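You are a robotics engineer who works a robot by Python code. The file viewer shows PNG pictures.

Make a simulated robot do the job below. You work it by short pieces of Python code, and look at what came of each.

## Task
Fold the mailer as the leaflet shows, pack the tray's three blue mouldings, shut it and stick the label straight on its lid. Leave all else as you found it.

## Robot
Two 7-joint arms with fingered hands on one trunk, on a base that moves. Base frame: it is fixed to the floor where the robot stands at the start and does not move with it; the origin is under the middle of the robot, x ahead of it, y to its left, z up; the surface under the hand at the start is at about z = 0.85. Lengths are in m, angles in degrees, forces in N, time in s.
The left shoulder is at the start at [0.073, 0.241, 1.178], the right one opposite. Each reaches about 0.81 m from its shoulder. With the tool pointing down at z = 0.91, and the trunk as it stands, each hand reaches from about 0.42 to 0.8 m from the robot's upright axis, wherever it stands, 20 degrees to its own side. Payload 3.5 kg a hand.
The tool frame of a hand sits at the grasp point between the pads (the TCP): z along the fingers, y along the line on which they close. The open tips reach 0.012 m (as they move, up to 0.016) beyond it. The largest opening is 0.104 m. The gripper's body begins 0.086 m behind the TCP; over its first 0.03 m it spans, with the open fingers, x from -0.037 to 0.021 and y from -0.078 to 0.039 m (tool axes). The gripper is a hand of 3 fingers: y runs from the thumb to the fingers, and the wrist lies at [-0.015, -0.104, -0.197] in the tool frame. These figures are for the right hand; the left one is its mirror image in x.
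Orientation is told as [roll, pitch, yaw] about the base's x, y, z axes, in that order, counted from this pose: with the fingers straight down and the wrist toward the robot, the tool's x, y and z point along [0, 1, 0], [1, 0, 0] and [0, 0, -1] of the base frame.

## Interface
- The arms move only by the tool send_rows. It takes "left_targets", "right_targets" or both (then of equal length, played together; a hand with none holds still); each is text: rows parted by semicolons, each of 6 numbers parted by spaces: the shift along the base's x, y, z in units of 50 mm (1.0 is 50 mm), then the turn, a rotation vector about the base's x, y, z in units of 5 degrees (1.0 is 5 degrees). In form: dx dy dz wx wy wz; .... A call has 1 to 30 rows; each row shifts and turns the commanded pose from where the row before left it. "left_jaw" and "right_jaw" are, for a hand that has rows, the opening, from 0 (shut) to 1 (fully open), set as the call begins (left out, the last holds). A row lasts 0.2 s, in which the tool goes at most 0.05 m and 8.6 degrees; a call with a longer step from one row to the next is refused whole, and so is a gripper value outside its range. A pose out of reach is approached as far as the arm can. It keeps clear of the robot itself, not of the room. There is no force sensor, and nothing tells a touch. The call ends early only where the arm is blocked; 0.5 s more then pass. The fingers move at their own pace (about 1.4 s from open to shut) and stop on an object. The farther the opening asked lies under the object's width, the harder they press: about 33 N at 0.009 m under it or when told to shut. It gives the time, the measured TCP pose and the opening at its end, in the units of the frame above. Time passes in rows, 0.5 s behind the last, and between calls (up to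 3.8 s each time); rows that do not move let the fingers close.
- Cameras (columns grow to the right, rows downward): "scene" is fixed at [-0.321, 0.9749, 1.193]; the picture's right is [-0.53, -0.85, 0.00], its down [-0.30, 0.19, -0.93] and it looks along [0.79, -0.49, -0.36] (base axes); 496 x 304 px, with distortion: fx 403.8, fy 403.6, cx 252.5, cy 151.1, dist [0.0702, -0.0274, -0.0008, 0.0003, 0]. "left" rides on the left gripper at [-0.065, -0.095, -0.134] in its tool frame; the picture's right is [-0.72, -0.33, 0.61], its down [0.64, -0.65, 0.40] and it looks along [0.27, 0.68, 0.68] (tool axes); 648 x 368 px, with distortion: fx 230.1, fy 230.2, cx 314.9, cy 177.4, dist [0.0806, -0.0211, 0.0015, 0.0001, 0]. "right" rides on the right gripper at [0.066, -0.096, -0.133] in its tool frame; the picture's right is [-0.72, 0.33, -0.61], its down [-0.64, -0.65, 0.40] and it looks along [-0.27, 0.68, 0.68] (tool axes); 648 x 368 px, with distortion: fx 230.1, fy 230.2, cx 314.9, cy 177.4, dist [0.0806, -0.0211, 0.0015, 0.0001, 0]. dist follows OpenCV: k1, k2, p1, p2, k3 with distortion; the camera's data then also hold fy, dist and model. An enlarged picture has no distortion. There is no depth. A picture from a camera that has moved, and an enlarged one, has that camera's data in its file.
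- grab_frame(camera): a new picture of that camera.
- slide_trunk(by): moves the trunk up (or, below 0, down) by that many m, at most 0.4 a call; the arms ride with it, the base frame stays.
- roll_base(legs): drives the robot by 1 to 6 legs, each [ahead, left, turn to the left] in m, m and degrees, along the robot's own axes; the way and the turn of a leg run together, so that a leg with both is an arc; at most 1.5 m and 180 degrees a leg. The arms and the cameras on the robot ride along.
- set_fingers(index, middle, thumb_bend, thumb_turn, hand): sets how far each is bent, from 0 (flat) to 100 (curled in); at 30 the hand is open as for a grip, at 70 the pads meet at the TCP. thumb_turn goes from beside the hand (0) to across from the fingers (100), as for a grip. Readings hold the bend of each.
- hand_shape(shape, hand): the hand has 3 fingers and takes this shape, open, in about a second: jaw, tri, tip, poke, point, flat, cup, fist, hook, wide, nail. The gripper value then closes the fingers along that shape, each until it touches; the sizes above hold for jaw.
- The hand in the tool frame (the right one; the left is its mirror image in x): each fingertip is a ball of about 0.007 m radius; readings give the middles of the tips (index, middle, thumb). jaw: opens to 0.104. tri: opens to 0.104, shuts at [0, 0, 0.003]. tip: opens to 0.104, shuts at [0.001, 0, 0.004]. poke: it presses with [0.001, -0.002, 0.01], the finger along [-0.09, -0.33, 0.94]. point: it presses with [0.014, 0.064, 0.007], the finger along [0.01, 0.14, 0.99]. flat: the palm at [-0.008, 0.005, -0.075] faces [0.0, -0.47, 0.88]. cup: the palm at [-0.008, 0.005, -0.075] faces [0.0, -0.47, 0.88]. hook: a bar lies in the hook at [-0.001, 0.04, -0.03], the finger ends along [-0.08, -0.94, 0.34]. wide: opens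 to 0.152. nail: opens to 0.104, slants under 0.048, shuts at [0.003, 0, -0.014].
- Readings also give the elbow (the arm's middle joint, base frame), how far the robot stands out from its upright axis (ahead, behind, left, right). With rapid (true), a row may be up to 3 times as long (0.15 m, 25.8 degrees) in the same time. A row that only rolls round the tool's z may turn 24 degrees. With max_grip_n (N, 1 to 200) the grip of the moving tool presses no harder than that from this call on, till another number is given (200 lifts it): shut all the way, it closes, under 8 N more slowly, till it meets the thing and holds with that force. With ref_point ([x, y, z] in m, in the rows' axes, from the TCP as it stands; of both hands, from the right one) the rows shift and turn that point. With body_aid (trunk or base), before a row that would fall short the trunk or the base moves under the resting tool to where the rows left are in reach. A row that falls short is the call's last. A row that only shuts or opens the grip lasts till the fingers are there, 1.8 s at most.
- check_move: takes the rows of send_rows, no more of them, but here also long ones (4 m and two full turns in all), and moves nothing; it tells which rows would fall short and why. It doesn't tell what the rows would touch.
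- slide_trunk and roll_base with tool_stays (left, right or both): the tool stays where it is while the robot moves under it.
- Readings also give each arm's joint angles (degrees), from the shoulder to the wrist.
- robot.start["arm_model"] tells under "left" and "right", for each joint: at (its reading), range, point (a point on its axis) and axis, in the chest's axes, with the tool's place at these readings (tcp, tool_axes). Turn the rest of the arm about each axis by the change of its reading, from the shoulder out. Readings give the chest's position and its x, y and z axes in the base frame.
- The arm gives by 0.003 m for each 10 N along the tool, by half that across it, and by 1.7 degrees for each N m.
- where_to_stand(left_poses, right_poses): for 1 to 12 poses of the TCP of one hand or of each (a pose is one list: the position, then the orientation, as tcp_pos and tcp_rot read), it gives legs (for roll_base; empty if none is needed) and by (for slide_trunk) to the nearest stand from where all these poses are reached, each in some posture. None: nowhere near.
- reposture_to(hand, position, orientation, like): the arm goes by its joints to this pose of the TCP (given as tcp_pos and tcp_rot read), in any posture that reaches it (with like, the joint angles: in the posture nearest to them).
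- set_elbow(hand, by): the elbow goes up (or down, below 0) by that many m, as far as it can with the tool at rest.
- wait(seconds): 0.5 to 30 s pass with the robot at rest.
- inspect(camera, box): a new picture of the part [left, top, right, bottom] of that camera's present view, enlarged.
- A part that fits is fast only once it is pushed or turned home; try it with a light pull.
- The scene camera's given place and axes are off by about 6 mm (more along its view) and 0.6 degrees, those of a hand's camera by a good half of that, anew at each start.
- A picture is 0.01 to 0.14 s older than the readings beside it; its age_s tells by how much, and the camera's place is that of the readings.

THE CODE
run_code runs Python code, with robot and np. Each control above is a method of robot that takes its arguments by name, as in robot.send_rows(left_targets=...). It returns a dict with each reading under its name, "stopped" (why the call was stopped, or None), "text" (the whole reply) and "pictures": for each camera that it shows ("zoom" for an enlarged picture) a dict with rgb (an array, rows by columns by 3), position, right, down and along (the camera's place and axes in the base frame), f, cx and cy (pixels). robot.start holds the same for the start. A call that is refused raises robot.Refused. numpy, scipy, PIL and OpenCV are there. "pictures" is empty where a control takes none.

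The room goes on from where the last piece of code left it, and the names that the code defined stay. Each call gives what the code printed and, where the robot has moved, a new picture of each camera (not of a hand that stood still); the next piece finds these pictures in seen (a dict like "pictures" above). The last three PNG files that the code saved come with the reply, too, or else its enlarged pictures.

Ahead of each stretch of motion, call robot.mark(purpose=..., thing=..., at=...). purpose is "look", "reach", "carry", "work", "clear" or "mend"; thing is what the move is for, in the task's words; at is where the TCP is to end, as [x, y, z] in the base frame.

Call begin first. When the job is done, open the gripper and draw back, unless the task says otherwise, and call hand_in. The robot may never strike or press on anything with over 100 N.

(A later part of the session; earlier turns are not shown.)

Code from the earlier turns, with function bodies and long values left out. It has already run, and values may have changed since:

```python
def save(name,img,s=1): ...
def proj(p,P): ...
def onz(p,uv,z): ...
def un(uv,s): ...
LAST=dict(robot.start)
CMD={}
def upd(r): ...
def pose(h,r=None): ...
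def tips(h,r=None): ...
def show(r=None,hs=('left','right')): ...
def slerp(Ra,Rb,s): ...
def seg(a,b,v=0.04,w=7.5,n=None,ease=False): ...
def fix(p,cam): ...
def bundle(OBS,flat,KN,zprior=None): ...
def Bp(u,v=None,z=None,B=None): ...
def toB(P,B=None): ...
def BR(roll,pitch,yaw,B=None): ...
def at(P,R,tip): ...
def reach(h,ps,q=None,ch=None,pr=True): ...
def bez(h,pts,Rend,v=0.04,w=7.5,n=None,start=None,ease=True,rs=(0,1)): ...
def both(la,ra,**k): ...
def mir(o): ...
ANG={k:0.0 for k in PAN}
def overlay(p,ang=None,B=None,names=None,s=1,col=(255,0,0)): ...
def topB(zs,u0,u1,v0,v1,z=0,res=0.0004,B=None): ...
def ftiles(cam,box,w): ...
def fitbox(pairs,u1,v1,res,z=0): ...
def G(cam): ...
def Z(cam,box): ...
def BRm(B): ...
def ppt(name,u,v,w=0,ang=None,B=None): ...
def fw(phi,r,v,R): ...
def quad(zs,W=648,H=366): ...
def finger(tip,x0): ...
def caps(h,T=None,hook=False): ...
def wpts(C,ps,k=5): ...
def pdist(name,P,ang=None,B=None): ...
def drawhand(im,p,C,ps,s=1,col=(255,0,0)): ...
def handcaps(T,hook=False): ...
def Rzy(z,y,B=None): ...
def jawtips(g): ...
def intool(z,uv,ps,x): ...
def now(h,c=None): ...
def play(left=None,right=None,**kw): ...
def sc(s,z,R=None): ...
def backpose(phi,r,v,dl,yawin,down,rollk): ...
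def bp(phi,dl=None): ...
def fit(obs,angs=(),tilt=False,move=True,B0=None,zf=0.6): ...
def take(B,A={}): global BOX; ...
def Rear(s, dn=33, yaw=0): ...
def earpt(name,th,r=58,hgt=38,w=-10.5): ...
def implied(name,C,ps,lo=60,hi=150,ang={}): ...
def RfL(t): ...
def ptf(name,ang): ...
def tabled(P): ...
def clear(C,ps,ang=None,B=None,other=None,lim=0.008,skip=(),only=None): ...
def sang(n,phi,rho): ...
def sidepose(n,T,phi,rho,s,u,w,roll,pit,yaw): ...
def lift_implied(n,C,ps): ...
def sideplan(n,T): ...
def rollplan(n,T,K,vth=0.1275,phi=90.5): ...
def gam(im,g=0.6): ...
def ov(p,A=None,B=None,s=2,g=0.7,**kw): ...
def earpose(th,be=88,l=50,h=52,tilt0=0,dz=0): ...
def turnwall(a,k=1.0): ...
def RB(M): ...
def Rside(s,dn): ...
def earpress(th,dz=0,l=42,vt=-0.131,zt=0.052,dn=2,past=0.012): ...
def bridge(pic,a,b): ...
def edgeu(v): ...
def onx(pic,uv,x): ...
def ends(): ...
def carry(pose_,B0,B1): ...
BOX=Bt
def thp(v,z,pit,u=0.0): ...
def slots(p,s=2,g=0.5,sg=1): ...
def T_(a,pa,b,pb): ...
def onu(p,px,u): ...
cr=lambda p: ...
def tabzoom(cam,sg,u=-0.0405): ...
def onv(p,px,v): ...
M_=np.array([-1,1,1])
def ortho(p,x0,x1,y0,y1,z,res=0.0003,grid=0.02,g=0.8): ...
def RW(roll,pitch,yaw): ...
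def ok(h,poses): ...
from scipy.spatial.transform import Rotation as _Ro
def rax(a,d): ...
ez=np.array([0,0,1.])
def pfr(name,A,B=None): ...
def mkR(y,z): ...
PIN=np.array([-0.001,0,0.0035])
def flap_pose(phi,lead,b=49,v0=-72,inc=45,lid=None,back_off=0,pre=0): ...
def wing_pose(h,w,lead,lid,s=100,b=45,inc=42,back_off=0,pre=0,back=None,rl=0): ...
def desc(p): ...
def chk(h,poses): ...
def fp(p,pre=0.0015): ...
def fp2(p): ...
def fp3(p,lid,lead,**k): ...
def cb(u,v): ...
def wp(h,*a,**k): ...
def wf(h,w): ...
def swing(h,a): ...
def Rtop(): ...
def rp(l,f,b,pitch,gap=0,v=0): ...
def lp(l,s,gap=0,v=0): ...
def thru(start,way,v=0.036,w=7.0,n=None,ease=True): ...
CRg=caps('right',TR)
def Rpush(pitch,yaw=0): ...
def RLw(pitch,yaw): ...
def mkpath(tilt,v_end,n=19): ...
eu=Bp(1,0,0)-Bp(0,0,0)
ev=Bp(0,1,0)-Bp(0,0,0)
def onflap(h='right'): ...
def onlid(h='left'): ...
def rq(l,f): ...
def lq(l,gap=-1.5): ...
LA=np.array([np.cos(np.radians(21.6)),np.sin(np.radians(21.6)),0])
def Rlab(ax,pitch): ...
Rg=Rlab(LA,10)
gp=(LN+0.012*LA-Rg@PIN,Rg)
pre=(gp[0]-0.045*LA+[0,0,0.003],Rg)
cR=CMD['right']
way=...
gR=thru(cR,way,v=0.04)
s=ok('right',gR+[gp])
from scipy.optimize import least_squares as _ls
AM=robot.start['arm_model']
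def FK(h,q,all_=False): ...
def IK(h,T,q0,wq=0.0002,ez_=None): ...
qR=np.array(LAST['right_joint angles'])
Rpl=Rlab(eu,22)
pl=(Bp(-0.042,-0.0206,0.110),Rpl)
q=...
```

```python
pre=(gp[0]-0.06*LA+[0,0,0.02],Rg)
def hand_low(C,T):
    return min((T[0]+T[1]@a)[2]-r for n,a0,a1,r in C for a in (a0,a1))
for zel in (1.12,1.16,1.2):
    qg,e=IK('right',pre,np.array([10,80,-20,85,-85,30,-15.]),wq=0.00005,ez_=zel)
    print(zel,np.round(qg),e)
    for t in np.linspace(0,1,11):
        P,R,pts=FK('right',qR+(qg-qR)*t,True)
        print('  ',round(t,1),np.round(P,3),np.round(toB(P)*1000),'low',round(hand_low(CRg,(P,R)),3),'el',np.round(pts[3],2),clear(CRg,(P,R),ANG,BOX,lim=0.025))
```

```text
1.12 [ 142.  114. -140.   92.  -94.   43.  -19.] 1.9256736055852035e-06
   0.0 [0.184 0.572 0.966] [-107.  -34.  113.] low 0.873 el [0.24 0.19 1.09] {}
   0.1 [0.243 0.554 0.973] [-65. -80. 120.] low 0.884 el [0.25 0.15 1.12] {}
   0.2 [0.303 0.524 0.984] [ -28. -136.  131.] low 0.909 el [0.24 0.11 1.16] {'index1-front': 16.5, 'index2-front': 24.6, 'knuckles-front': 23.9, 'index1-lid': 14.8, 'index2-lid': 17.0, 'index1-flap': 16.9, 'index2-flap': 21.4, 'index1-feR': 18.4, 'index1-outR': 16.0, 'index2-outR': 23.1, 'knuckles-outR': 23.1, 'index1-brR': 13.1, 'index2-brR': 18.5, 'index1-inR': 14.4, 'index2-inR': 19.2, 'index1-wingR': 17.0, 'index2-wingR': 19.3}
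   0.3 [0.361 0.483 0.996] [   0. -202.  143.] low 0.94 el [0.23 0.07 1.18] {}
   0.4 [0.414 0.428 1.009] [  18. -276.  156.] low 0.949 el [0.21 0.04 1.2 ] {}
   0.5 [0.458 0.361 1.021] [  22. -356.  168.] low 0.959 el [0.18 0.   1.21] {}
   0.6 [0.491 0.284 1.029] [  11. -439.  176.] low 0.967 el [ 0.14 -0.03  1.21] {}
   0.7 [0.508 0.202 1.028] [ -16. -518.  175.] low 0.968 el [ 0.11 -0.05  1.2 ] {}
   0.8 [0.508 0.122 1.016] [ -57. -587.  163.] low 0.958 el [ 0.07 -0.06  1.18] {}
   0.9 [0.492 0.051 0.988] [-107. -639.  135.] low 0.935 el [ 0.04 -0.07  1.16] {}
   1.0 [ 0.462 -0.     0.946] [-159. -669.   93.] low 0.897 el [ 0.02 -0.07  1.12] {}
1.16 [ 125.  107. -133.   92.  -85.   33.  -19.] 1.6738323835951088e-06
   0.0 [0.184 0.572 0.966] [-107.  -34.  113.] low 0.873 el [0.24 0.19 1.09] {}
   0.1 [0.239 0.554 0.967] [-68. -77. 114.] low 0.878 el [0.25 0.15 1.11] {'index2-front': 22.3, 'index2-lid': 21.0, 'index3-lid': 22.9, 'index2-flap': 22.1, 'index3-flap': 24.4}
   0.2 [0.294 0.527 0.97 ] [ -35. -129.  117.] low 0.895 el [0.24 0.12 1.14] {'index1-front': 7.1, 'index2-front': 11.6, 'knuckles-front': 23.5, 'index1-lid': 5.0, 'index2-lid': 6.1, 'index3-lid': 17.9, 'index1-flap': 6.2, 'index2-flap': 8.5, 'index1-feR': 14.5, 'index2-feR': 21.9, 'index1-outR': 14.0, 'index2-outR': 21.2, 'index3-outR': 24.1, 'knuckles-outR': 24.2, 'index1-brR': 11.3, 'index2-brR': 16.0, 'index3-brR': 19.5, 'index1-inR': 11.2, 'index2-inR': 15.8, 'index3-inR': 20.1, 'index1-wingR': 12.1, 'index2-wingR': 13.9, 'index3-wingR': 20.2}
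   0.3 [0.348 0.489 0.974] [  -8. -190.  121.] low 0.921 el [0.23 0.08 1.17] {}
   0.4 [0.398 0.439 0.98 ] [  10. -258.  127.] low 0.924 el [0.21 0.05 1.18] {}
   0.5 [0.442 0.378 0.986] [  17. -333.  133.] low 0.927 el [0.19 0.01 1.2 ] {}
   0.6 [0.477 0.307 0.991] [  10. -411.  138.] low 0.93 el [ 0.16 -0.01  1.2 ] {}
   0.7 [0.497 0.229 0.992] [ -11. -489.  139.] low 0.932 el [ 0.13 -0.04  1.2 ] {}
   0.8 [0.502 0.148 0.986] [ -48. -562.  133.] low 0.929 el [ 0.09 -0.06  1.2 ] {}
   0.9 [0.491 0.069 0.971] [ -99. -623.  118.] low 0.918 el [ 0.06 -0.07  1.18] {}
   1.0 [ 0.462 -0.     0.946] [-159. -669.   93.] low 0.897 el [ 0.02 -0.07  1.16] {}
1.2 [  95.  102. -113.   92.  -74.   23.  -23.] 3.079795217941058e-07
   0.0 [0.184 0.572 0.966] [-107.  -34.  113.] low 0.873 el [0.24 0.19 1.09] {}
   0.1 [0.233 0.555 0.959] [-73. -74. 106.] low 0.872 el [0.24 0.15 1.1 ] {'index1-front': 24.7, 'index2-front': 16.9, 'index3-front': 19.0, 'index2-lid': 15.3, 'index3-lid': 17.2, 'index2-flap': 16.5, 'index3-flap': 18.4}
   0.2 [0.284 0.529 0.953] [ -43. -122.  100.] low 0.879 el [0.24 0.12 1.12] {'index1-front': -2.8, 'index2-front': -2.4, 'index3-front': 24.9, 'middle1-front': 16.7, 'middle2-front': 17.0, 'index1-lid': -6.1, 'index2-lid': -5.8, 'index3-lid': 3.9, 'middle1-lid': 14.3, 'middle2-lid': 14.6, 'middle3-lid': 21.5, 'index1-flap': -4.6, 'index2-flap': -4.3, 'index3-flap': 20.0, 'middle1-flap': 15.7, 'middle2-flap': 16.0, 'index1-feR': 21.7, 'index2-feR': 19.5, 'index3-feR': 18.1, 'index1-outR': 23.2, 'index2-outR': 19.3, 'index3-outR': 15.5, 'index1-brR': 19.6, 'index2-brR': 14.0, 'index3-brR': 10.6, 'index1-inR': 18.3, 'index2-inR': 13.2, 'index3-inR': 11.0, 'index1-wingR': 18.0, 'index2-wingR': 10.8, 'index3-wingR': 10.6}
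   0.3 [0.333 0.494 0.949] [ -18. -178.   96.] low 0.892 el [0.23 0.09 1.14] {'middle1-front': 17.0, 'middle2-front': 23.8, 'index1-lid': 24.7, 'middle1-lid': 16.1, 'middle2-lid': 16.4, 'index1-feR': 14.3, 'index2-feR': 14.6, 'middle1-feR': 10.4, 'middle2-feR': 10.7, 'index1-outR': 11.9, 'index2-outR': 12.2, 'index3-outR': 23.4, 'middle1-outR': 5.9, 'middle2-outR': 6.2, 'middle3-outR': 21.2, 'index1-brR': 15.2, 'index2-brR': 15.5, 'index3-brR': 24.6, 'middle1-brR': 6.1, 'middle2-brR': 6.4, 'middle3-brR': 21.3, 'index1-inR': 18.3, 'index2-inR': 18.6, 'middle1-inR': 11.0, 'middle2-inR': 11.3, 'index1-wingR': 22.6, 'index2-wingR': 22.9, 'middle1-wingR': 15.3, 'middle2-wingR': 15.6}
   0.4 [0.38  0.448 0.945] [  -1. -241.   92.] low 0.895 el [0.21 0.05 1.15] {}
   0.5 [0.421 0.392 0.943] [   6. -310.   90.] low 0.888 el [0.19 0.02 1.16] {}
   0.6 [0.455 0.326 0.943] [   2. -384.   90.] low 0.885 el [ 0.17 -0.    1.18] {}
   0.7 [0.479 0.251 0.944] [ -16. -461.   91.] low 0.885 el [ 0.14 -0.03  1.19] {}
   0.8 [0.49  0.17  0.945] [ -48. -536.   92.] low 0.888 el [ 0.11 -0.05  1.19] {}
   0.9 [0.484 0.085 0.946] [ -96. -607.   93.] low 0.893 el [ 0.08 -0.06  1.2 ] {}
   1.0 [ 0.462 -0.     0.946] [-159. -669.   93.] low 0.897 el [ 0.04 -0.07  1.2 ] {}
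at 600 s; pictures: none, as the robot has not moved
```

```python
pre=(gp[0]-0.055*LA+[0,0,0.012],Rg)
for zel in (1.10,1.13,1.16):
    qg,e=IK('right',pre,np.array([130,110,-135,90,-85,35,-19.]),wq=0.00005,ez_=zel)
    N=20;path=[]
    P0_,R0_=FK('right',qR);dP=CMD['right'][0]-P0_
    for k in range(1,N+1):
        x=k/N;t=0.7*x+0.3*(3*x*x-2*x**3)
        P,R=FK('right',qR+(qg-qR)*t)
        lift=0.022*np.exp(-((t-0.17)/0.14)**2)*min(1,t/0.1)
        back=-0.03*np.exp(-((t-0.82)/0.14)**2)*min(1,(1-t)/0.12)
        path.append((P+dP*(1-t)+[0,0,lift]+back*LA,R))
    path[-1]=pre
    st=max(np.linalg.norm(a[0]-b[0]) for a,b in zip([CMD['right']]+path[:-1],path))
    mn=min([min(list(clear(CRg,p,ANG,BOX,lim=0.03).values())+[30]) for p in path])
    try: s=ok('right',path+seg(pre,gp,n=3))
    except Exception as ex: s=str(ex)
    print(zel,np.round(qg),round(st,3),mn,s[:170])
    globals()['path%d'%round(zel*100)]=path
```

```text
1.1 [ 151.  117. -144.   91.  -97.   46.  -20.] 0.05 30 every row is in reach
1.13 [ 141.  111. -142.   91.  -92.   38.  -19.] 0.048 26.2 every row is in reach
1.16 [ 127.  106. -136.   91.  -85.   31.  -20.] 0.047 16.1 right hand would fall short: row 14 (row 14: joint 3 at its end (1 is at the shoulder); short by 0.022 m and 3.0 degrees; another posture of the arm reaches the last pose
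at 600 s; pictures: scene
```

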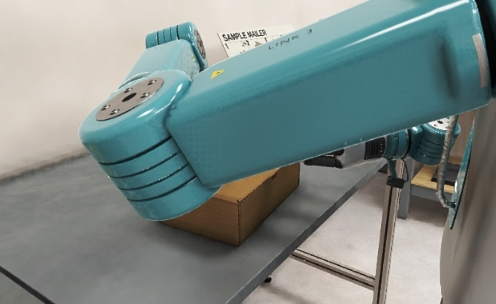

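```python
lift=(gp[0]-0.02*LA+[0,0,0.05],Rg)
abv=(Bp(-0.045,-0.0206,0.15),Rpl)
back=[lift,(np.array([0.44,0.2,1.02]),slerp(Rg,Rpl,0.3)),(np.array([0.33,0.42,1.02]),slerp(Rg,Rpl,0.7)),abv,pl]
print(chk('right',path113+[gp]+back)[:400])
for p in path113: print(np.round(p[0],3),desc(p),clear(CRg,p,ANG,BOX,other=(caps('left'),pose('left')),lim=0.03))
```

```text
every row is in reach
right fingertips at the last pose, as now bent (base frame): [[0.233, 0.611, 0.944], [0.224, 0.625, 0.944], [0.243, 0.624, 0.986]]
[0.205 0.565 0.968] [-92. -52. 115.] wrist [-289. -157.  110.] {}
[0.229 0.557 0.979] [-75. -71. 126.] wrist [-270. -178.  118.] {}
[0.256 0.546 0.99 ] [-58. -94. 137.] wrist [-251. -203.  129.] {}
[0.285 0.532 0.996] [ -40. -120.  143.] wrist [-233. -231.  137.] {}
[0.315 0.514 0.998] [ -23. -151.  145.] wrist [-217. -262.  143.] {'index1-front': 29.7, 'index1-lid': 29.2, 'index2-lid': 29.5, 'index1-outR': 27.4, 'index2-outR': 29.8, 'index1-brR': 26.2, 'index2-brR': 27.4, 'index1-inR': 27.8, 'index2-inR': 28.7}
[0.345 0.492 0.996] [  -8. -185.  143.] wrist [-202. -295.  147.] {}
[0.376 0.466 0.996] [   5. -224.  143.] wrist [-191. -329.  154.] {}
[0.406 0.435 0.998] [  15. -266.  145.] wrist [-184. -364.  165.] {}
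[0.434 0.399 1.003] [  20. -310.  150.] wrist [-181. -400.  179.] {}
[0.458 0.36  1.009] [  22. -356.  156.] wrist [-184. -435.  195.] {}
[0.478 0.317 1.014] [  17. -403.  161.] wrist [-191. -468.  210.] {}
[0.492 0.272 1.016] [   5. -449.  163.] wrist [-204. -499.  223.] {}
[0.497 0.224 1.016] [ -14. -493.  163.] wrist [-223. -527.  233.] {}
[0.493 0.177 1.013] [ -42. -532.  160.] wrist [-249. -551.  241.] {}
[0.486 0.131 1.007] [ -71. -567.  154.] wrist [-275. -572.  244.] {}
[0.48  0.092 0.997] [ -96. -598.  144.] wrist [-295. -591.  245.] {}
[0.476 0.06  0.985] [-115. -624.  132.] wrist [-308. -608.  242.] {}
[0.479 0.037 0.97 ] [-125. -645.  117.] wrist [-311. -623.  237.] {}
[0.476 0.017 0.954] [-138. -660.  101.] wrist [-318. -634.  230.] {}
[0.467 0.001 0.938] [-154. -670.   85.] wrist [-327. -642.  221.] {}
at 600 s; pictures: scene
```

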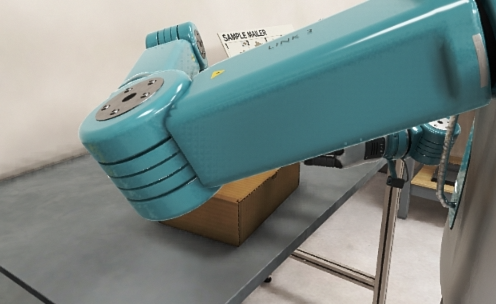

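```python
robot.mark(purpose='reach',thing='label',at=list(map(float,gp[0])))
play(right=path113,right_jaw=0.28)
show(LAST,('left',))
pR=G('right');pL=G('left')
save('z1.png',gam(pR['rgb'],0.8),2)
```

```text
t 605.1 stopped None
right [0.4687 0.0028 0.9396] [   1.8   80.5 -155.9] err mm [2.  1.3 2. ] deg [-0.1 -0.6  0.7] gap 0.0288 jaw [59.0, 59.0, 59.0, 100.0]
   q [106.8, 102.6, -122.3, 91.8, -76.6, 25.1, -22.8] tips [[0.0061, 0.0209, 0.0043], [-0.0114, 0.021, 0.0039], [0.0, -0.0235, 0.0027]]
t 605.1 stopped None
left [0.2721 0.6621 0.935 ] [  0.1  -0.7 -55.9] err mm [-0.4 -1.6  2.6] deg [-0.5 -0.5 -0.1] gap 0.08 jaw [40.0, 39.0, 38.0, 98.0]
   q [69.7, 30.4, -63.9, 90.8, -97.8, 66.5, 153.4] tips [[-0.005, 0.0462, 0.0038], [0.0106, 0.0477, 0.004], [-0.0002, -0.0473, 0.0031]]
at 605 s; pictures: scene, right, z1.png
```

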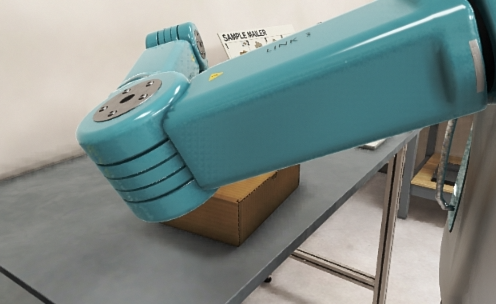

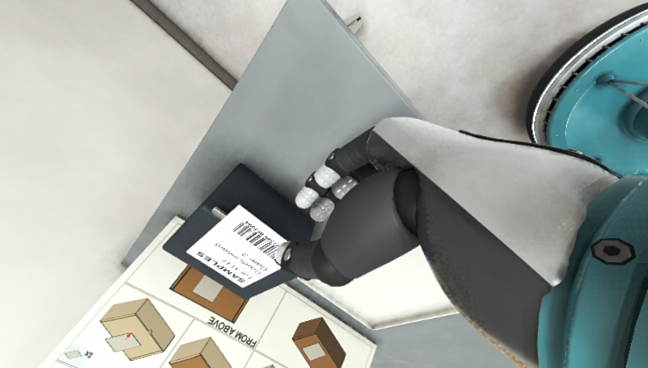

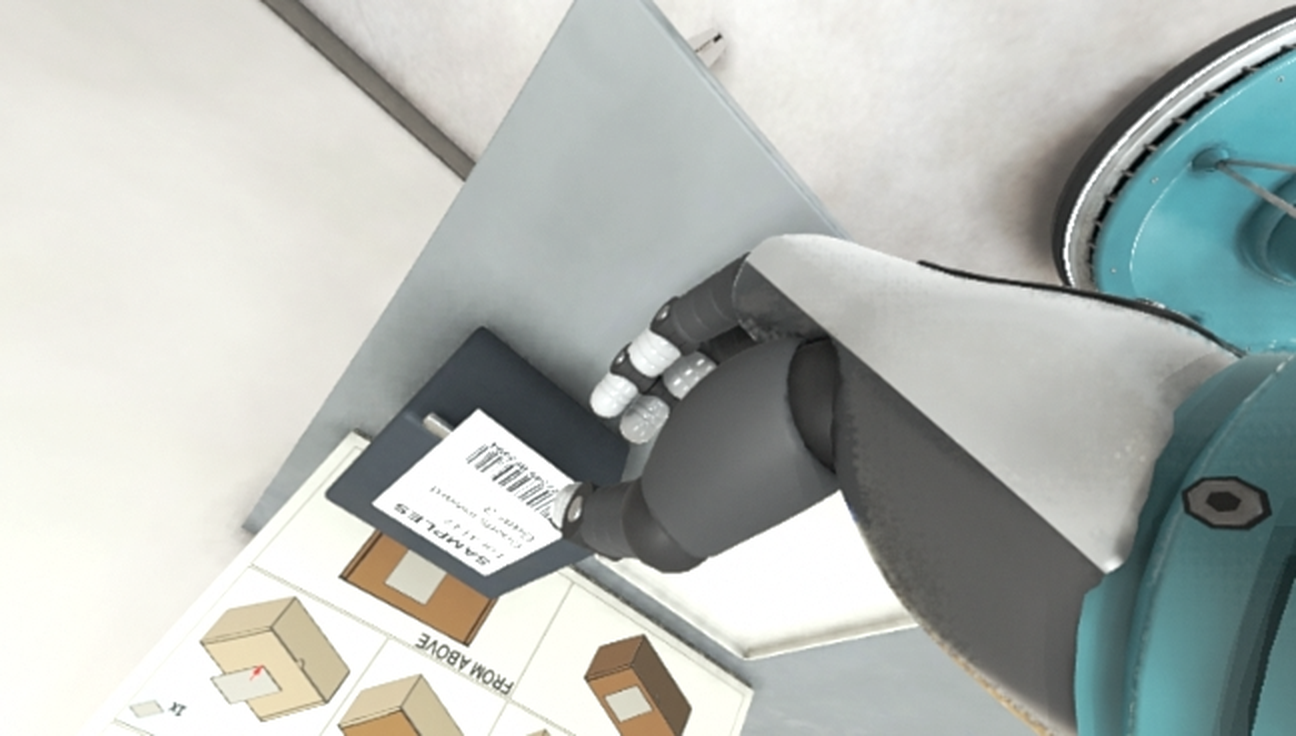

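```python
zd=fix(robot.inspect(camera='right',box=[165,185,305,300])['pictures']['zoom'],'right')
z8=fix(robot.inspect(camera='right',box=[55,285,195,368])['pictures']['zoom'],'right')
save('z1.png',gam(zd['rgb'],1.0),2);save('z2.png',np.rot90(gam(z8['rgb'],1.6),2),2)
```

```text
at 605 s; pictures: z1.png, z2.png
```

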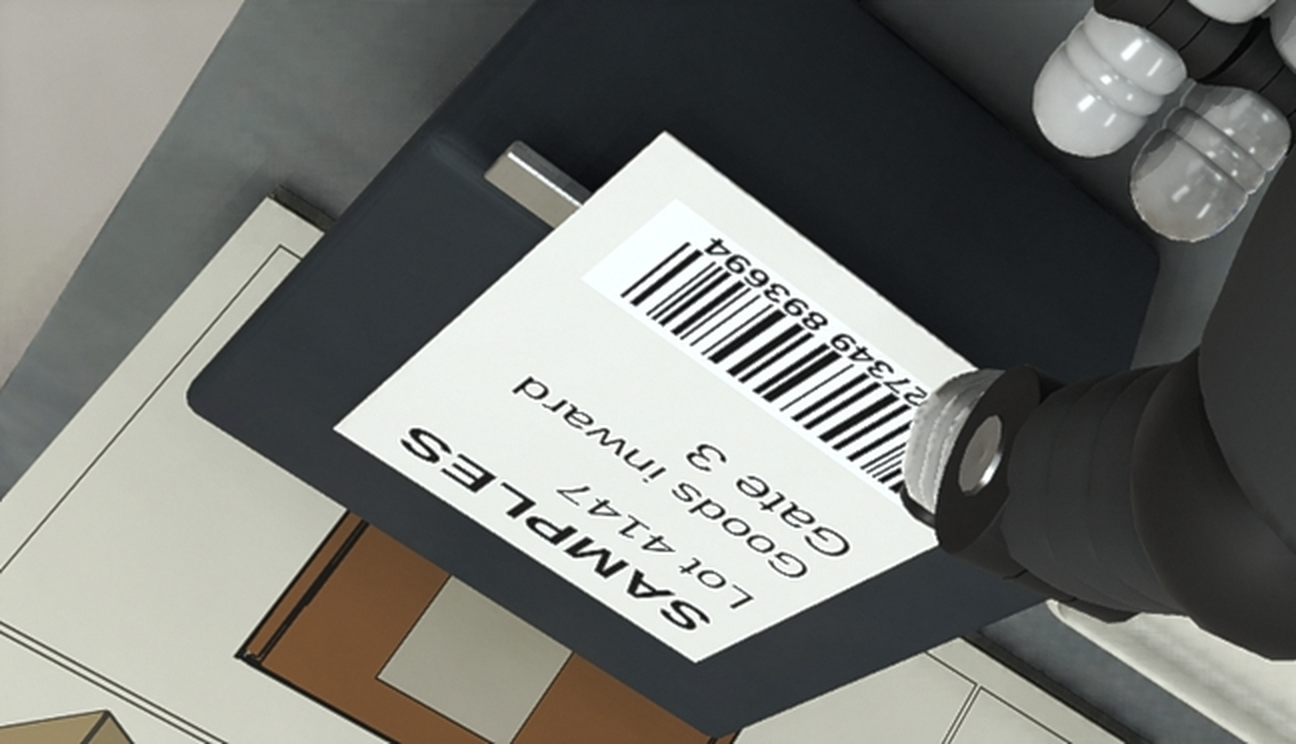

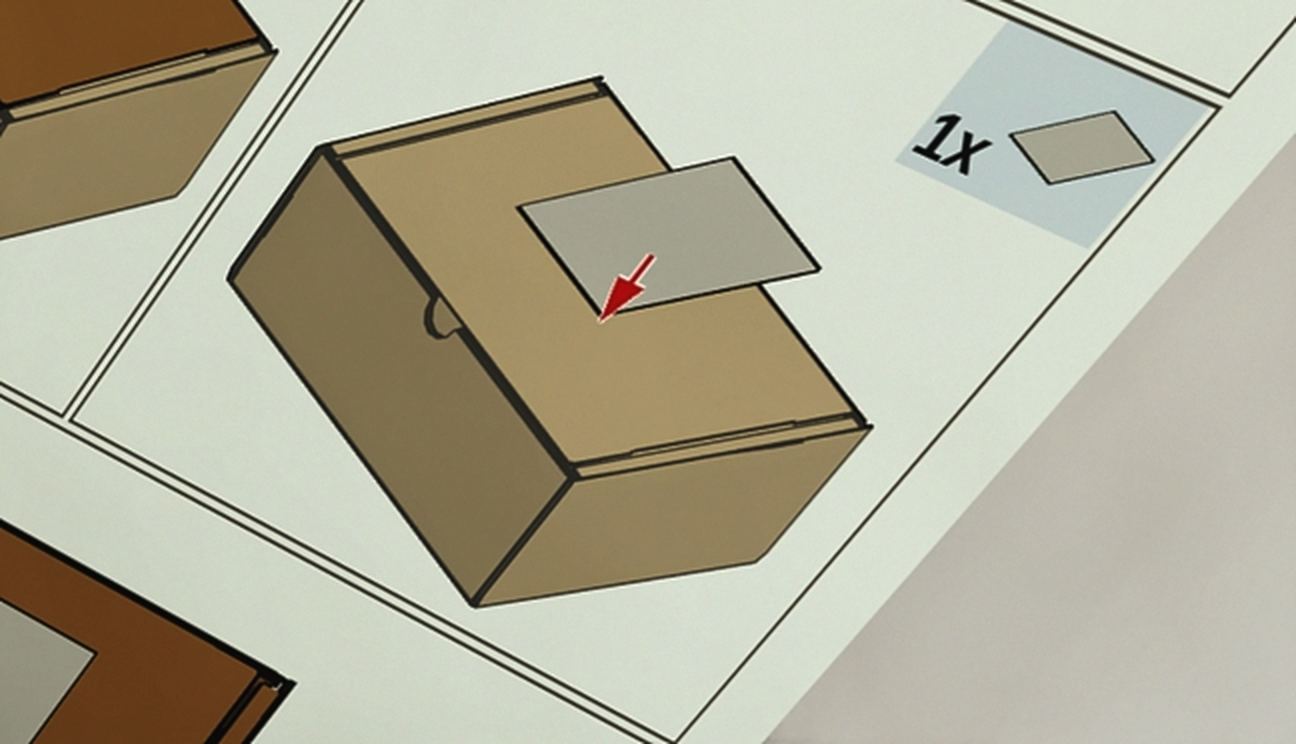

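```python
LW,LL=0.0762,0.1143
def lab_fit(obs,edges,x0,free_tilt=False):
    def fr(x):
        R=rax(ez,x[3])@rax([0,1,0],x[4])@rax([1,0,0],x[5]);return x[:3],R
    def pt(x,a,b):
        o,R=fr(x);return o+R@np.array([a,b,0])
    def f(x):
        r=[]
        for p,px,(a,b) in obs: r+=list(np.ravel(proj(p,pt(x,a,b)))-np.ravel(px))
        for p,px,A_,B_ in edges:
            a=np.ravel(proj(p,pt(x,*A_)));b=np.ravel(proj(p,pt(x,*B_)));d=(b-a)/np.linalg.norm(b-a);e=np.ravel(px)-a
            r.append(d[0]*e[1]-d[1]*e[0])
        w=0.001 if free_tilt else 3
        return r+[w*x[4],w*x[5]]
    s=_ls(f,x0,x_scale=[0.001]*3+[1]*3);print('res',np.round(s.fun,1),'x',np.round(s.x,4));return s.x
NR,NL,FR,FL=(0,-LW/2),(0,LW/2),(LL,-LW/2),(LL,LW/2)
xl=lab_fit([(zd,un((666,131),2),NR),(zd,un((334,429),2),FR),(zd,un((696,662),2),FL)],[(zd,un((970,364),2),NR,NL),(zd,un((935,542),2),FL,NL)],np.array([0.5095,0.0195,0.925,21.6,0,0]))
LA2=np.array([np.cos(np.radians(xl[3])),np.sin(np.radians(xl[3])),0])
for px in [(486,176),(518,143),(584,201)]:
    P=onz(zd,un(px,2),xl[2]-0.0005)[0];print('bar',np.round((P-xl[:3])@LA2,4))
# camera check against the fingertips
print([np.round(np.ravel(proj(zd,t))*2) for t in tips('right')])
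```

```text
res [-0.4  0.2  0.3 -0.4 -0.2 -0.3  0.2 -0.6 -0.9 -0.2] x [ 0.5121  0.0169  0.9231 21.4652 -0.3128 -0.064 ]
bar 0.0315
bar 0.0212
bar 0.0229
[array([1098.,  119.]), array([1205.,  204.]), array([997., 476.])]
at 605 s; pictures: none, as the robot has not moved
```

```python
LN=np.array([0.511,0.018,0.924]);LA=LA2
Rg=Rlab(LA,8)
oR=np.array([-0.002,-0.0012,-0.002])
gp=(LN+0.0105*LA-Rg@PIN+oR,Rg)
ps=bez('right',[gp[0]-0.03*LA+[0,0,0.001],gp[0]],Rg,n=5)
s=ok('right',ps);print(s)
if s.startswith('every'):
    play(right=ps)
    print(np.round([[(t-LN)@LA,(t-LN)@np.cross(ez,LA),(t-LN)[2]] for t in tips('right')],4))
    zd=fix(robot.inspect(camera='right',box=[190,160,350,290])['pictures']['zoom'],'right')
    save('z1.png',gam(zd['rgb'],0.9),2)
```

```text
every row is in reach
t 606.5 stopped None
right [0.5168 0.0213 0.9241] [   2.5   82.5 -155.4] err mm [0.9 2.9 1.6] deg [-0.1 -0.6  0.7] gap 0.0288 jaw [59.0, 59.0, 59.0, 100.0]
   q [106.0, 90.1, -129.7, 81.5, -57.7, 16.3, -34.1] tips [[0.0061, 0.0209, 0.0043], [-0.0114, 0.021, 0.0039], [0.0, -0.0235, 0.0027]]
[[ 0.0082 -0.0053 -0.0211]
 [ 0.0076  0.0122 -0.0213]
 [ 0.0123  0.0011  0.023 ]]
at 607 s; pictures: scene, right, z1.png
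```

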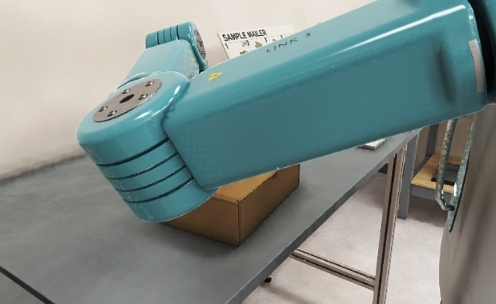

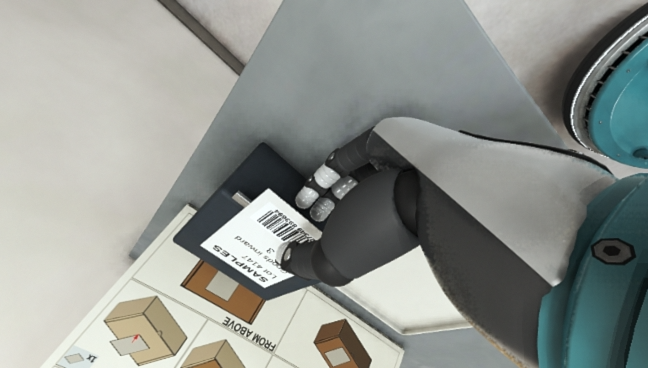

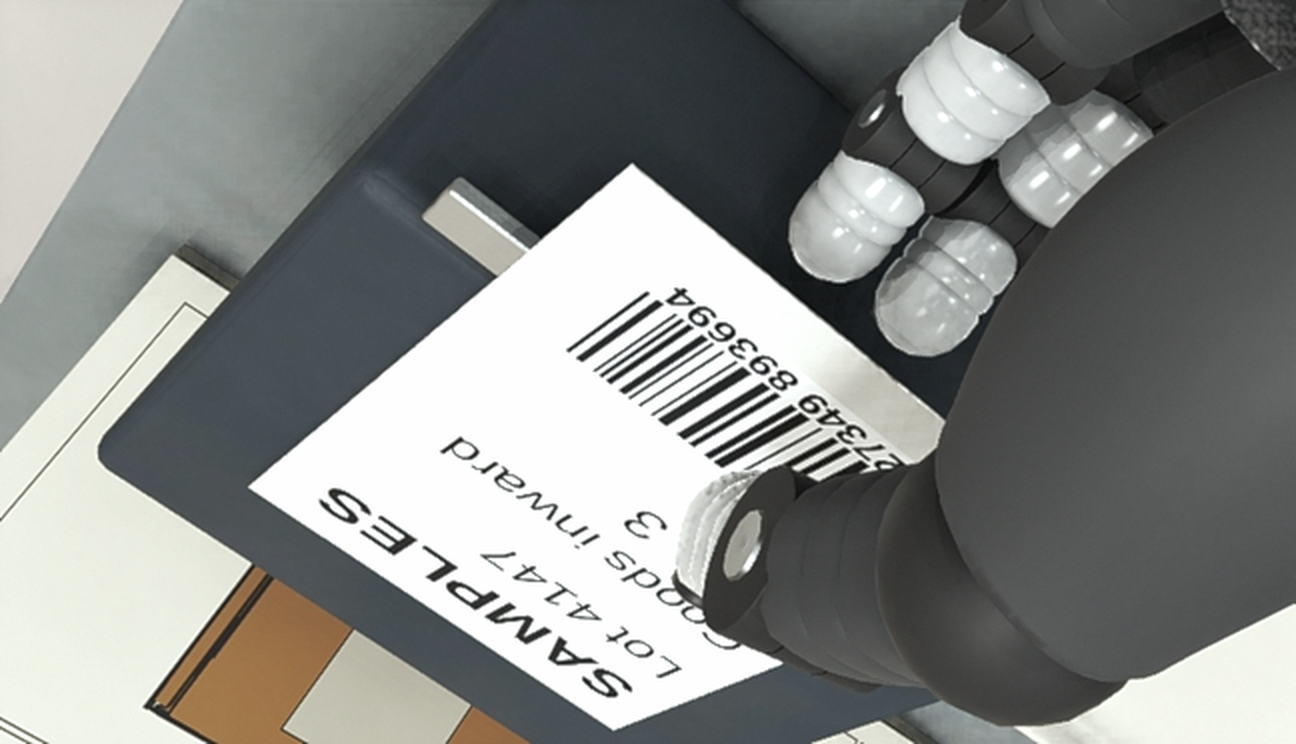

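```python
c=CMD['right']
play(right=[(c[0]+0.001*LA,c[1])]*5,right_jaw=0,max_grip_n=14)
print(np.round([[(t-LN)@LA,(t-LN)@np.cross(ez,LA),(t-LN)[2]] for t in tips('right')],4))
zd=fix(robot.inspect(camera='right',box=[190,160,350,290])['pictures']['zoom'],'right')
save('z1.png',gam(zd['rgb'],0.9),2)
```

```text
t 608.5 stopped None
right [0.5195 0.0208 0.9236] [   2.5   82.5 -155.4] err mm [2.7 2.  1.1] deg [-0.1 -0.6  0.7] gap 0.0003 jaw [71.0, 71.0, 70.0, 100.0]
   q [106.0, 89.8, -129.6, 81.3, -57.6, 16.4, -34.0] tips [[0.0063, 0.0039, 0.0026], [-0.0112, 0.0045, 0.0034], [0.0001, -0.0058, 0.0017]]
[[ 0.0111 -0.0068 -0.0046]
 [ 0.0116  0.0107 -0.0054]
 [ 0.0114 -0.0005  0.0051]]
at 609 s; pictures: scene, right, z1.png
```

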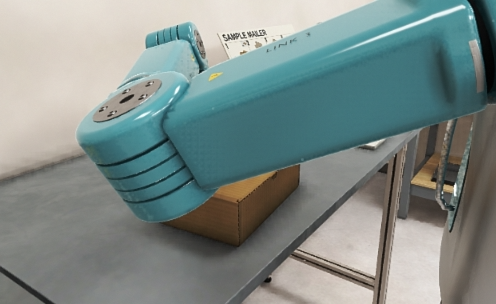

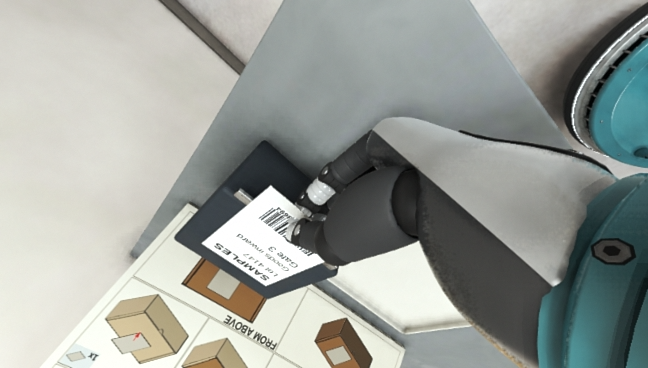

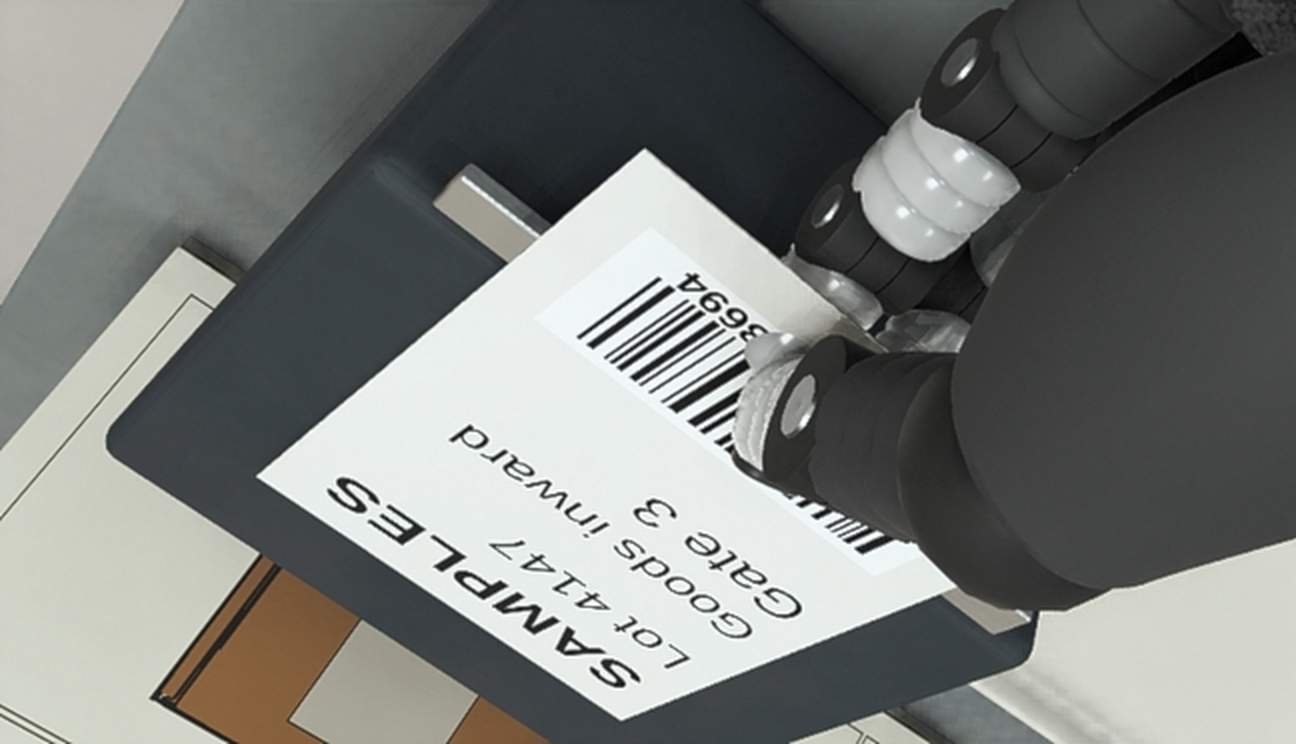

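```python
robot.mark(purpose='carry',thing='label',at=list(map(float,pl[0])))
c=CMD['right']
ps=[(c[0]-d*LA+[0,0,h],c[1]) for d,h in ((0.002,0.0015),(0.005,0.004),(0.010,0.007),(0.015,0.010))]
play(right=ps)
pR=G('right')
zd=fix(robot.inspect(camera='right',box=[170,150,350,300])['pictures']['zoom'],'right')
save('z1.png',gam(zd['rgb'],0.9),2)
```

```text
t 610.0 stopped None
right [0.5038 0.0147 0.935 ] [   2.5   82.5 -155.5] err mm [0.9 1.4 2.5] deg [-0.1 -0.6  0.6] gap 0.0003 jaw [71.0, 71.0, 70.0, 100.0]
   q [106.6, 94.6, -126.3, 85.2, -66.7, 19.5, -28.1] tips [[0.0063, 0.0039, 0.0026], [-0.0112, 0.0046, 0.0036], [0.0001, -0.0058, 0.0017]]
at 610 s; pictures: scene, right, left, z1.png
```

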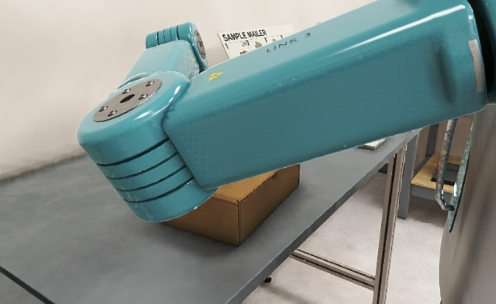

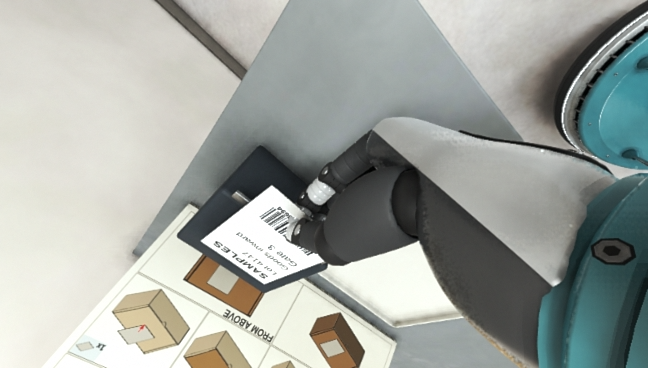

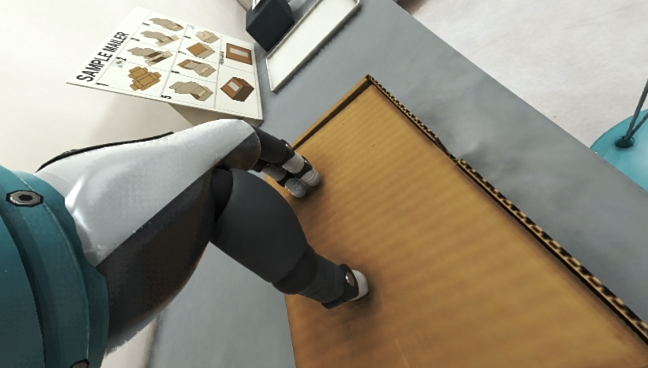

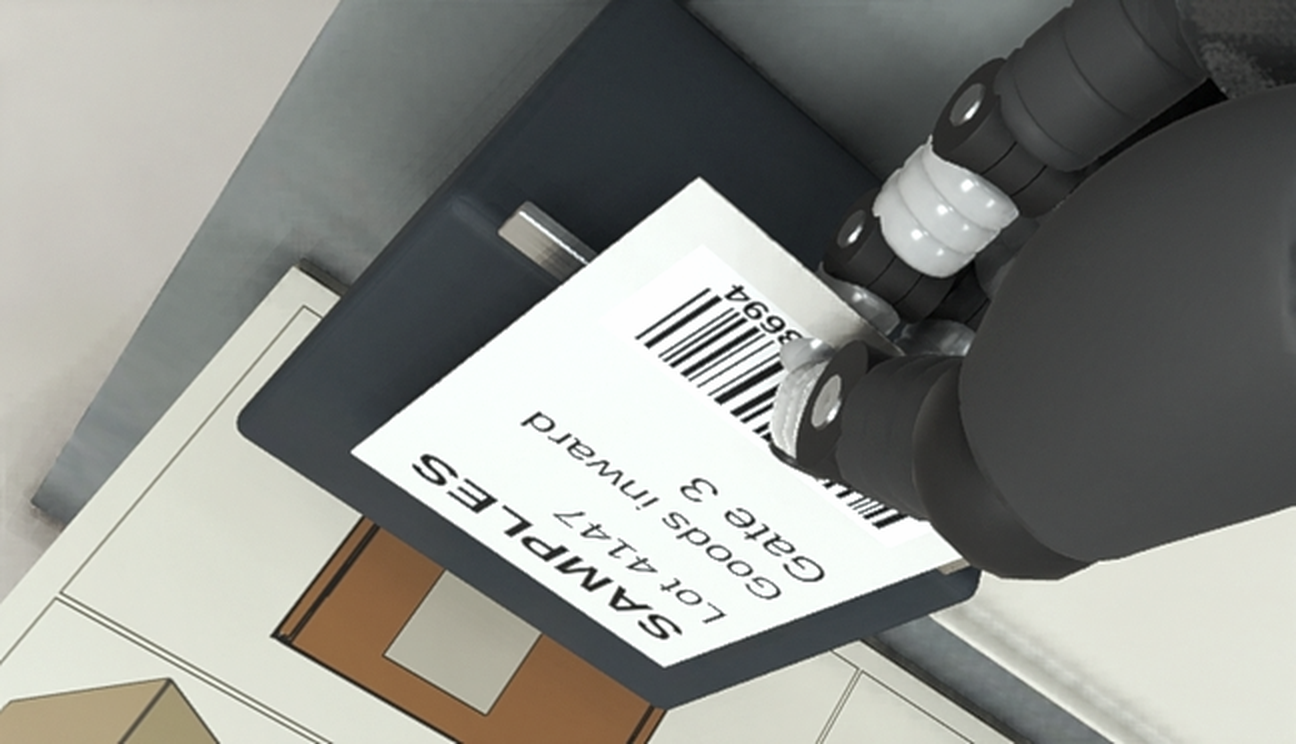

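```python
def label_in_hand(pic,pts,edges,x0):
    x=lab_fit([(pic,un(p,2),a) for p,a in pts],[(pic,un(p,2),a,b) for p,a,b in edges],x0,free_tilt=True)
    Rl=rax(ez,x[3])@rax([0,1,0],x[4])@rax([1,0,0],x[5]);T=pose('right')
    return x,T[1].T@(x[:3]-T[0]),T[1].T@Rl
x,pl_h,Rl_h=label_in_hand(zd,[((699,177),NR),((351,452),FR),((664,667),FL)],[((900,352),NR,NL),((955,559),FL,NL)],np.r_[xl[:3]-0.015*LA+[0,0,0.01],21.5,0,0])
print(pl_h,np.round(Rl_h,3))
r=robot.wait(seconds=30);upd(r);show(r)
zd2=fix(robot.inspect(camera='right',box=[170,150,350,300])['pictures']['zoom'],'right')
save('z1.png',gam(zd2['rgb'],0.9),2)
```

```text
res [-0.3  0.3  0.1 -0.2 -0.2  0.1  0.5 -0.   0.   0. ] x [ 0.4959  0.0098  0.934  20.1174  0.0719  0.0881]
[ 0.0016  0.0022 -0.009 ] [[ 0.033 -0.999  0.007]
 [-0.129 -0.011 -0.992]
 [ 0.991  0.032 -0.129]]
t 640.0 stopped None
left [0.2727 0.6613 0.936 ] [  0.2  -0.6 -55.8] err mm [ 0.2 -2.4  3.6] deg [-0.4 -0.5  0. ] gap 0.0753 jaw [40.0, 40.0, 42.0, 99.0]
   q [69.7, 30.5, -63.9, 90.8, -97.8, 66.4, 153.5] tips [[-0.005, 0.0462, 0.0038], [0.0106, 0.047, 0.0035], [-0.0005, -0.0472, 0.0016]]
right [0.5038 0.0147 0.9349] [   2.3   82.3 -155.6] err mm [0.9 1.4 2.4] deg [-0.2 -0.4  0.7] gap 0.0003 jaw [71.0, 71.0, 70.0, 100.0]
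   q [106.6, 94.6, -126.3, 85.2, -66.6, 19.5, -28.1] tips [[0.0052, 0.0041, 0.0043], [-0.0114, 0.004, 0.0014], [0.0005, -0.0062, 0.0025]]
at 640 s; pictures: scene, z1.png
```

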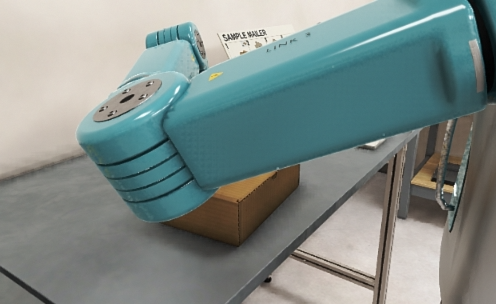

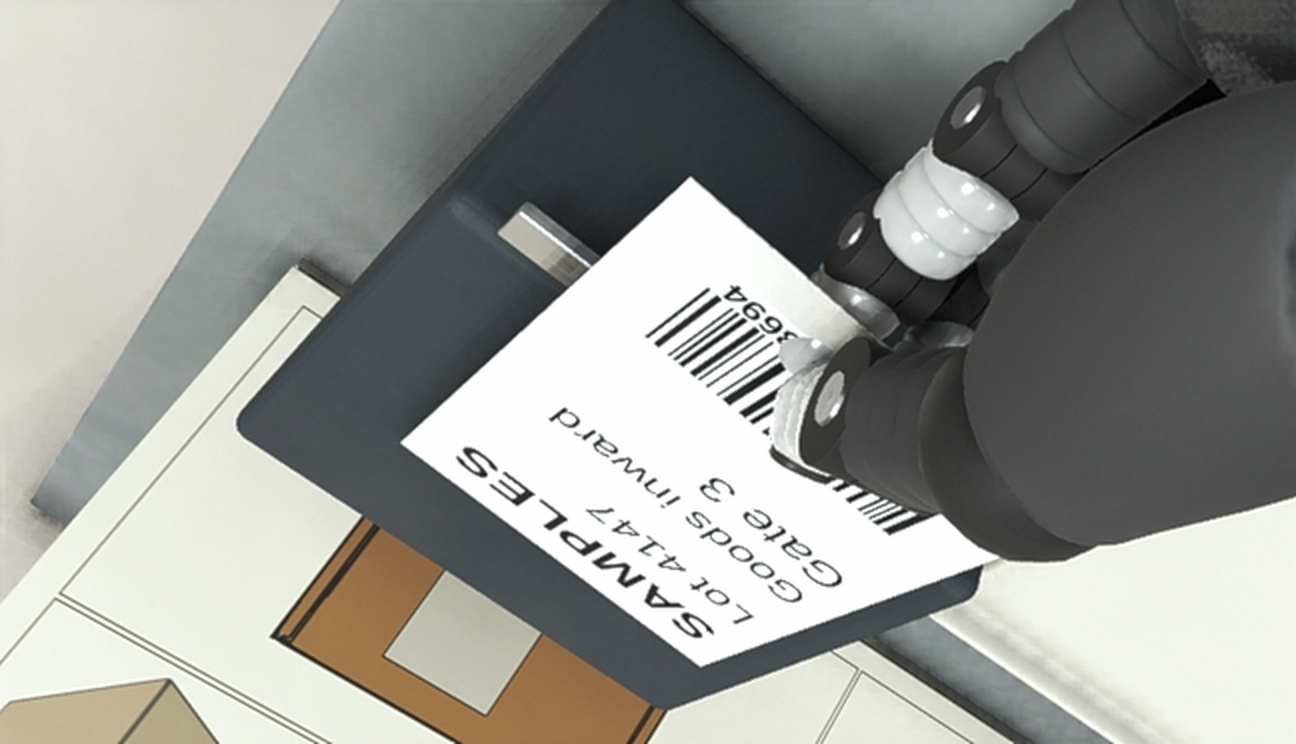

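```python
x2,pl_h,Rl_h=label_in_hand(zd2,[((691,177),NR),((401,442),FR),((701,667),FL)],[((860,330),NR,NL),((985,560),FL,NL)],x)
print(pl_h,np.round(Rl_h,3))
Rl=rax(ez,x2[3])@rax([0,1,0],x2[4])@rax([1,0,0],x2[5])
print([np.round(x2[:3]+Rl@np.array([*c_,0]),4) for c_ in (NR,NL,FR,FL)])
print(np.round([Rl.T@(t-x2[:3]) for t in tips('right')],4))
```

```text
res [-0.9  0.7  0.6  0.1 -0.9 -0.2  1.4 -0.4  0.   0. ] x [ 0.4971  0.0098  0.9343 23.7181  3.2915  3.8307]
[ 0.002   0.0017 -0.0079] [[-0.028 -0.997  0.071]
 [-0.077 -0.068 -0.995]
 [ 0.997 -0.033 -0.075]]
[array([ 0.5122, -0.025 ,  0.9318]), array([0.4819, 0.0447, 0.9369]), array([0.6167, 0.0209, 0.9252]), array([0.5864, 0.0906, 0.9303])]
[[ 0.0119 -0.0038 -0.0031]
 [ 0.0095  0.0129 -0.004 ]
 [ 0.011   0.0017  0.0069]]
at 640 s; pictures: none, as the robot has not moved
```

```python
ZL=0.0727
def lab_pose(alpha,h,du=0,dv=0,dyaw=0):
    Rl=rax(ez,BOX['th']+dyaw)@rax([0,1,0],alpha)
    far=Bp(LL/2+du,-0.0206+dv,ZL+h); o=far-LL*Rl[:,0]
    R=Rl@Rl_h.T
    return (o-R@pl_h,R)
hov=lab_pose(14,0.035)
c=CMD['right']
way=[(c[0]-0.018*LA+[0,0,0.04],c[1]),(np.array([0.468,0.10,1.012]),slerp(c[1],hov[1],0.15)),(np.array([0.41,0.30,1.022]),slerp(c[1],hov[1],0.55)),(np.array([0.295,0.51,1.008]),slerp(c[1],hov[1],0.9)),hov]
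gR=thru(c,way,v=0.038)
GL=0.030;TLf=jawtips(GL)*M_;midL=(TLf[0]+TLf[2])/2;CLg=caps('left',TLf)
Rt_=Rtop()
stand=(Bp(0.058,0.062,0.120)-Rt_@midL,Rt_)
cL=CMD['left']
gL=thru(cL,[(cL[0]+[0,0,0.022],cL[1]),(Bp(0.04,0.035,0.122),Rt_),stand],n=7)
gL+= [gL[-1]]*(len(gR)-len(gL))
for p in gR:
    far=p[0]+p[1]@(pl_h+Rl_h@np.array([LL,0,0]))
    print(np.round(p[0],3),desc(p),'far',np.round(toB(far)*1000))
print(ok('right',gR+[lab_pose(18,0)]),ok('left',gL))
print(clear(caps('right'),hov,ANG,BOX,other=(CLg,stand),lim=0.05))
```

```text
[0.493 0.007 0.956] [-129. -678.  103.] wrist [-307. -650.  234.] far [ -24. -694.   96.]
[0.484 0.009 0.978] [-135. -672.  125.] wrist [-313. -643.  256.] far [ -30. -687.  118.]
[0.477 0.027 0.995] [-132. -653.  142.] wrist [-309. -625.  273.] far [ -27. -668.  133.]
[0.473 0.059 1.005] [-119. -623.  152.] wrist [-296. -596.  285.] far [ -15. -638.  143.]
[0.468 0.098 1.012] [-103. -588.  159.] wrist [-279. -561.  294.] far [   2. -601.  148.]
[0.463 0.136 1.016] [ -89. -551.  163.] wrist [-262. -526.  300.] far [  16. -564.  152.]
[0.455 0.173 1.019] [ -76. -516.  166.] wrist [-249. -492.  306.] far [  28. -528.  153.]
[0.446 0.207 1.021] [ -67. -482.  168.] wrist [-237. -459.  310.] far [  38. -492.  154.]
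[0.435 0.24  1.022] [ -59. -448.  169.] wrist [-228. -426.  313.] far [  45. -457.  154.]
[0.422 0.273 1.022] [ -54. -413.  169.] wrist [-221. -393.  315.] far [  51. -422.  152.]
[0.408 0.305 1.022] [ -50. -378.  169.] wrist [-216. -358.  316.] far [  54. -386.  151.]
[0.392 0.338 1.021] [ -47. -342.  168.] wrist [-211. -323.  318.] far [  57. -349.  149.]
[0.375 0.371 1.02 ] [ -45. -305.  167.] wrist [-207. -287.  318.] far [  59. -311.  146.]
[0.358 0.403 1.019] [ -43. -268.  166.] wrist [-204. -251.  319.] far [  61. -274.  144.]
[0.34  0.435 1.016] [ -42. -232.  163.] wrist [-202. -216.  318.] far [  61. -236.  141.]
[0.322 0.466 1.014] [ -42. -196.  161.] wrist [-201. -181.  316.] far [  61. -200.  137.]
[0.304 0.495 1.01 ] [ -42. -162.  157.] wrist [-200. -147.  314.] far [  61. -165.  133.]
[0.287 0.523 1.006] [ -43. -129.  153.] wrist [-199. -115.  311.] far [  60. -132.  128.]
[0.271 0.549 1.001] [-43. -98. 148.] wrist [-199.  -84.  307.] far [  60. -101.  123.]
[0.256 0.573 0.996] [-44. -70. 143.] wrist [-199.  -56.  303.] far [ 59. -72. 118.]
[0.241 0.596 0.992] [-45. -43. 139.] wrist [-200.  -29.  298.] far [ 58. -45. 113.]
[0.228 0.617 0.987] [-46. -19. 134.] wrist [-200.   -5.  295.] far [ 57. -21. 108.]
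every row is in reach every row is in reach
{'index1-front': 35.2, 'index2-front': 35.5, 'index3-front': 47.6, 'middle1-front': 31.5, 'middle2-front': 31.8, 'middle3-front': 45.3, 'index1-lid': 34.0, 'index2-lid': 34.3, 'index3-lid': 41.2, 'middle1-lid': 30.3, 'middle2-lid': 30.6, 'middle3-lid': 39.2, 'index1-flap': 35.0, 'index2-flap': 35.3, 'index3-flap': 45.0, 'middle1-flap': 31.3, 'middle2-flap': 31.6, 'middle3-flap': 42.7}
at 640 s; pictures: scene
```

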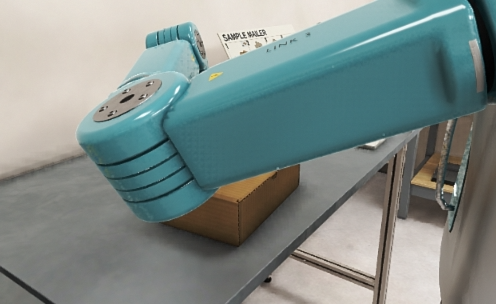

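```python
robot.mark(purpose='carry',thing='label (left hand lets go of the lid)',at=list(map(float,lab_pose(18,0)[0])))
cL=CMD['left']
gL1=[(cL[0]+[0,0,0.006],cL[1]),(cL[0]+[0,0,0.016]+0.003*eu,cL[1]),(cL[0]+[0,0,0.028]+0.010*eu+0.006*ev,cL[1])]
play(left=gL1,right=gR[:3])
pL=G('left')
zs=fix(robot.inspect(camera='scene',box=[145,130,315,255])['pictures']['zoom'],'scene')
zd=fix(robot.inspect(camera='right',box=[170,150,350,300])['pictures']['zoom'],'right')
save('z1.png',gam(zs['rgb'],0.6),2);save('z2.png',gam(pL['rgb'],0.6),2);save('z3.png',gam(zd['rgb'],0.9),2)
```

```text
t 641.6 stopped None
left [0.2765 0.6753 0.9574] [ -0.2   0.6 -55.8] err mm [-1.5  1.4 -3. ] deg [0.4 0.5 0. ] gap 0.0752 jaw [40.0, 40.0, 42.0, 99.0]
   q [72.1, 30.3, -63.2, 88.7, -95.7, 69.6, 152.5] tips [[-0.005, 0.0462, 0.0038], [0.0106, 0.047, 0.0035], [-0.0005, -0.0472, 0.0016]]
right [0.477  0.0303 0.9966] [   4.2   81.9 -153.6] err mm [-0.2  3.1  2.1] deg [-0.3 -0.4  0.5] gap 0.0003 jaw [71.0, 71.0, 70.0, 100.0]
   q [104.1, 103.3, -111.0, 98.5, -88.3, 31.6, -8.4] tips [[0.0052, 0.0041, 0.0043], [-0.0114, 0.004, 0.0014], [0.0005, -0.0062, 0.0025]]
at 642 s; pictures: scene, right, left, z1.png, z2.png, z3.png
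```

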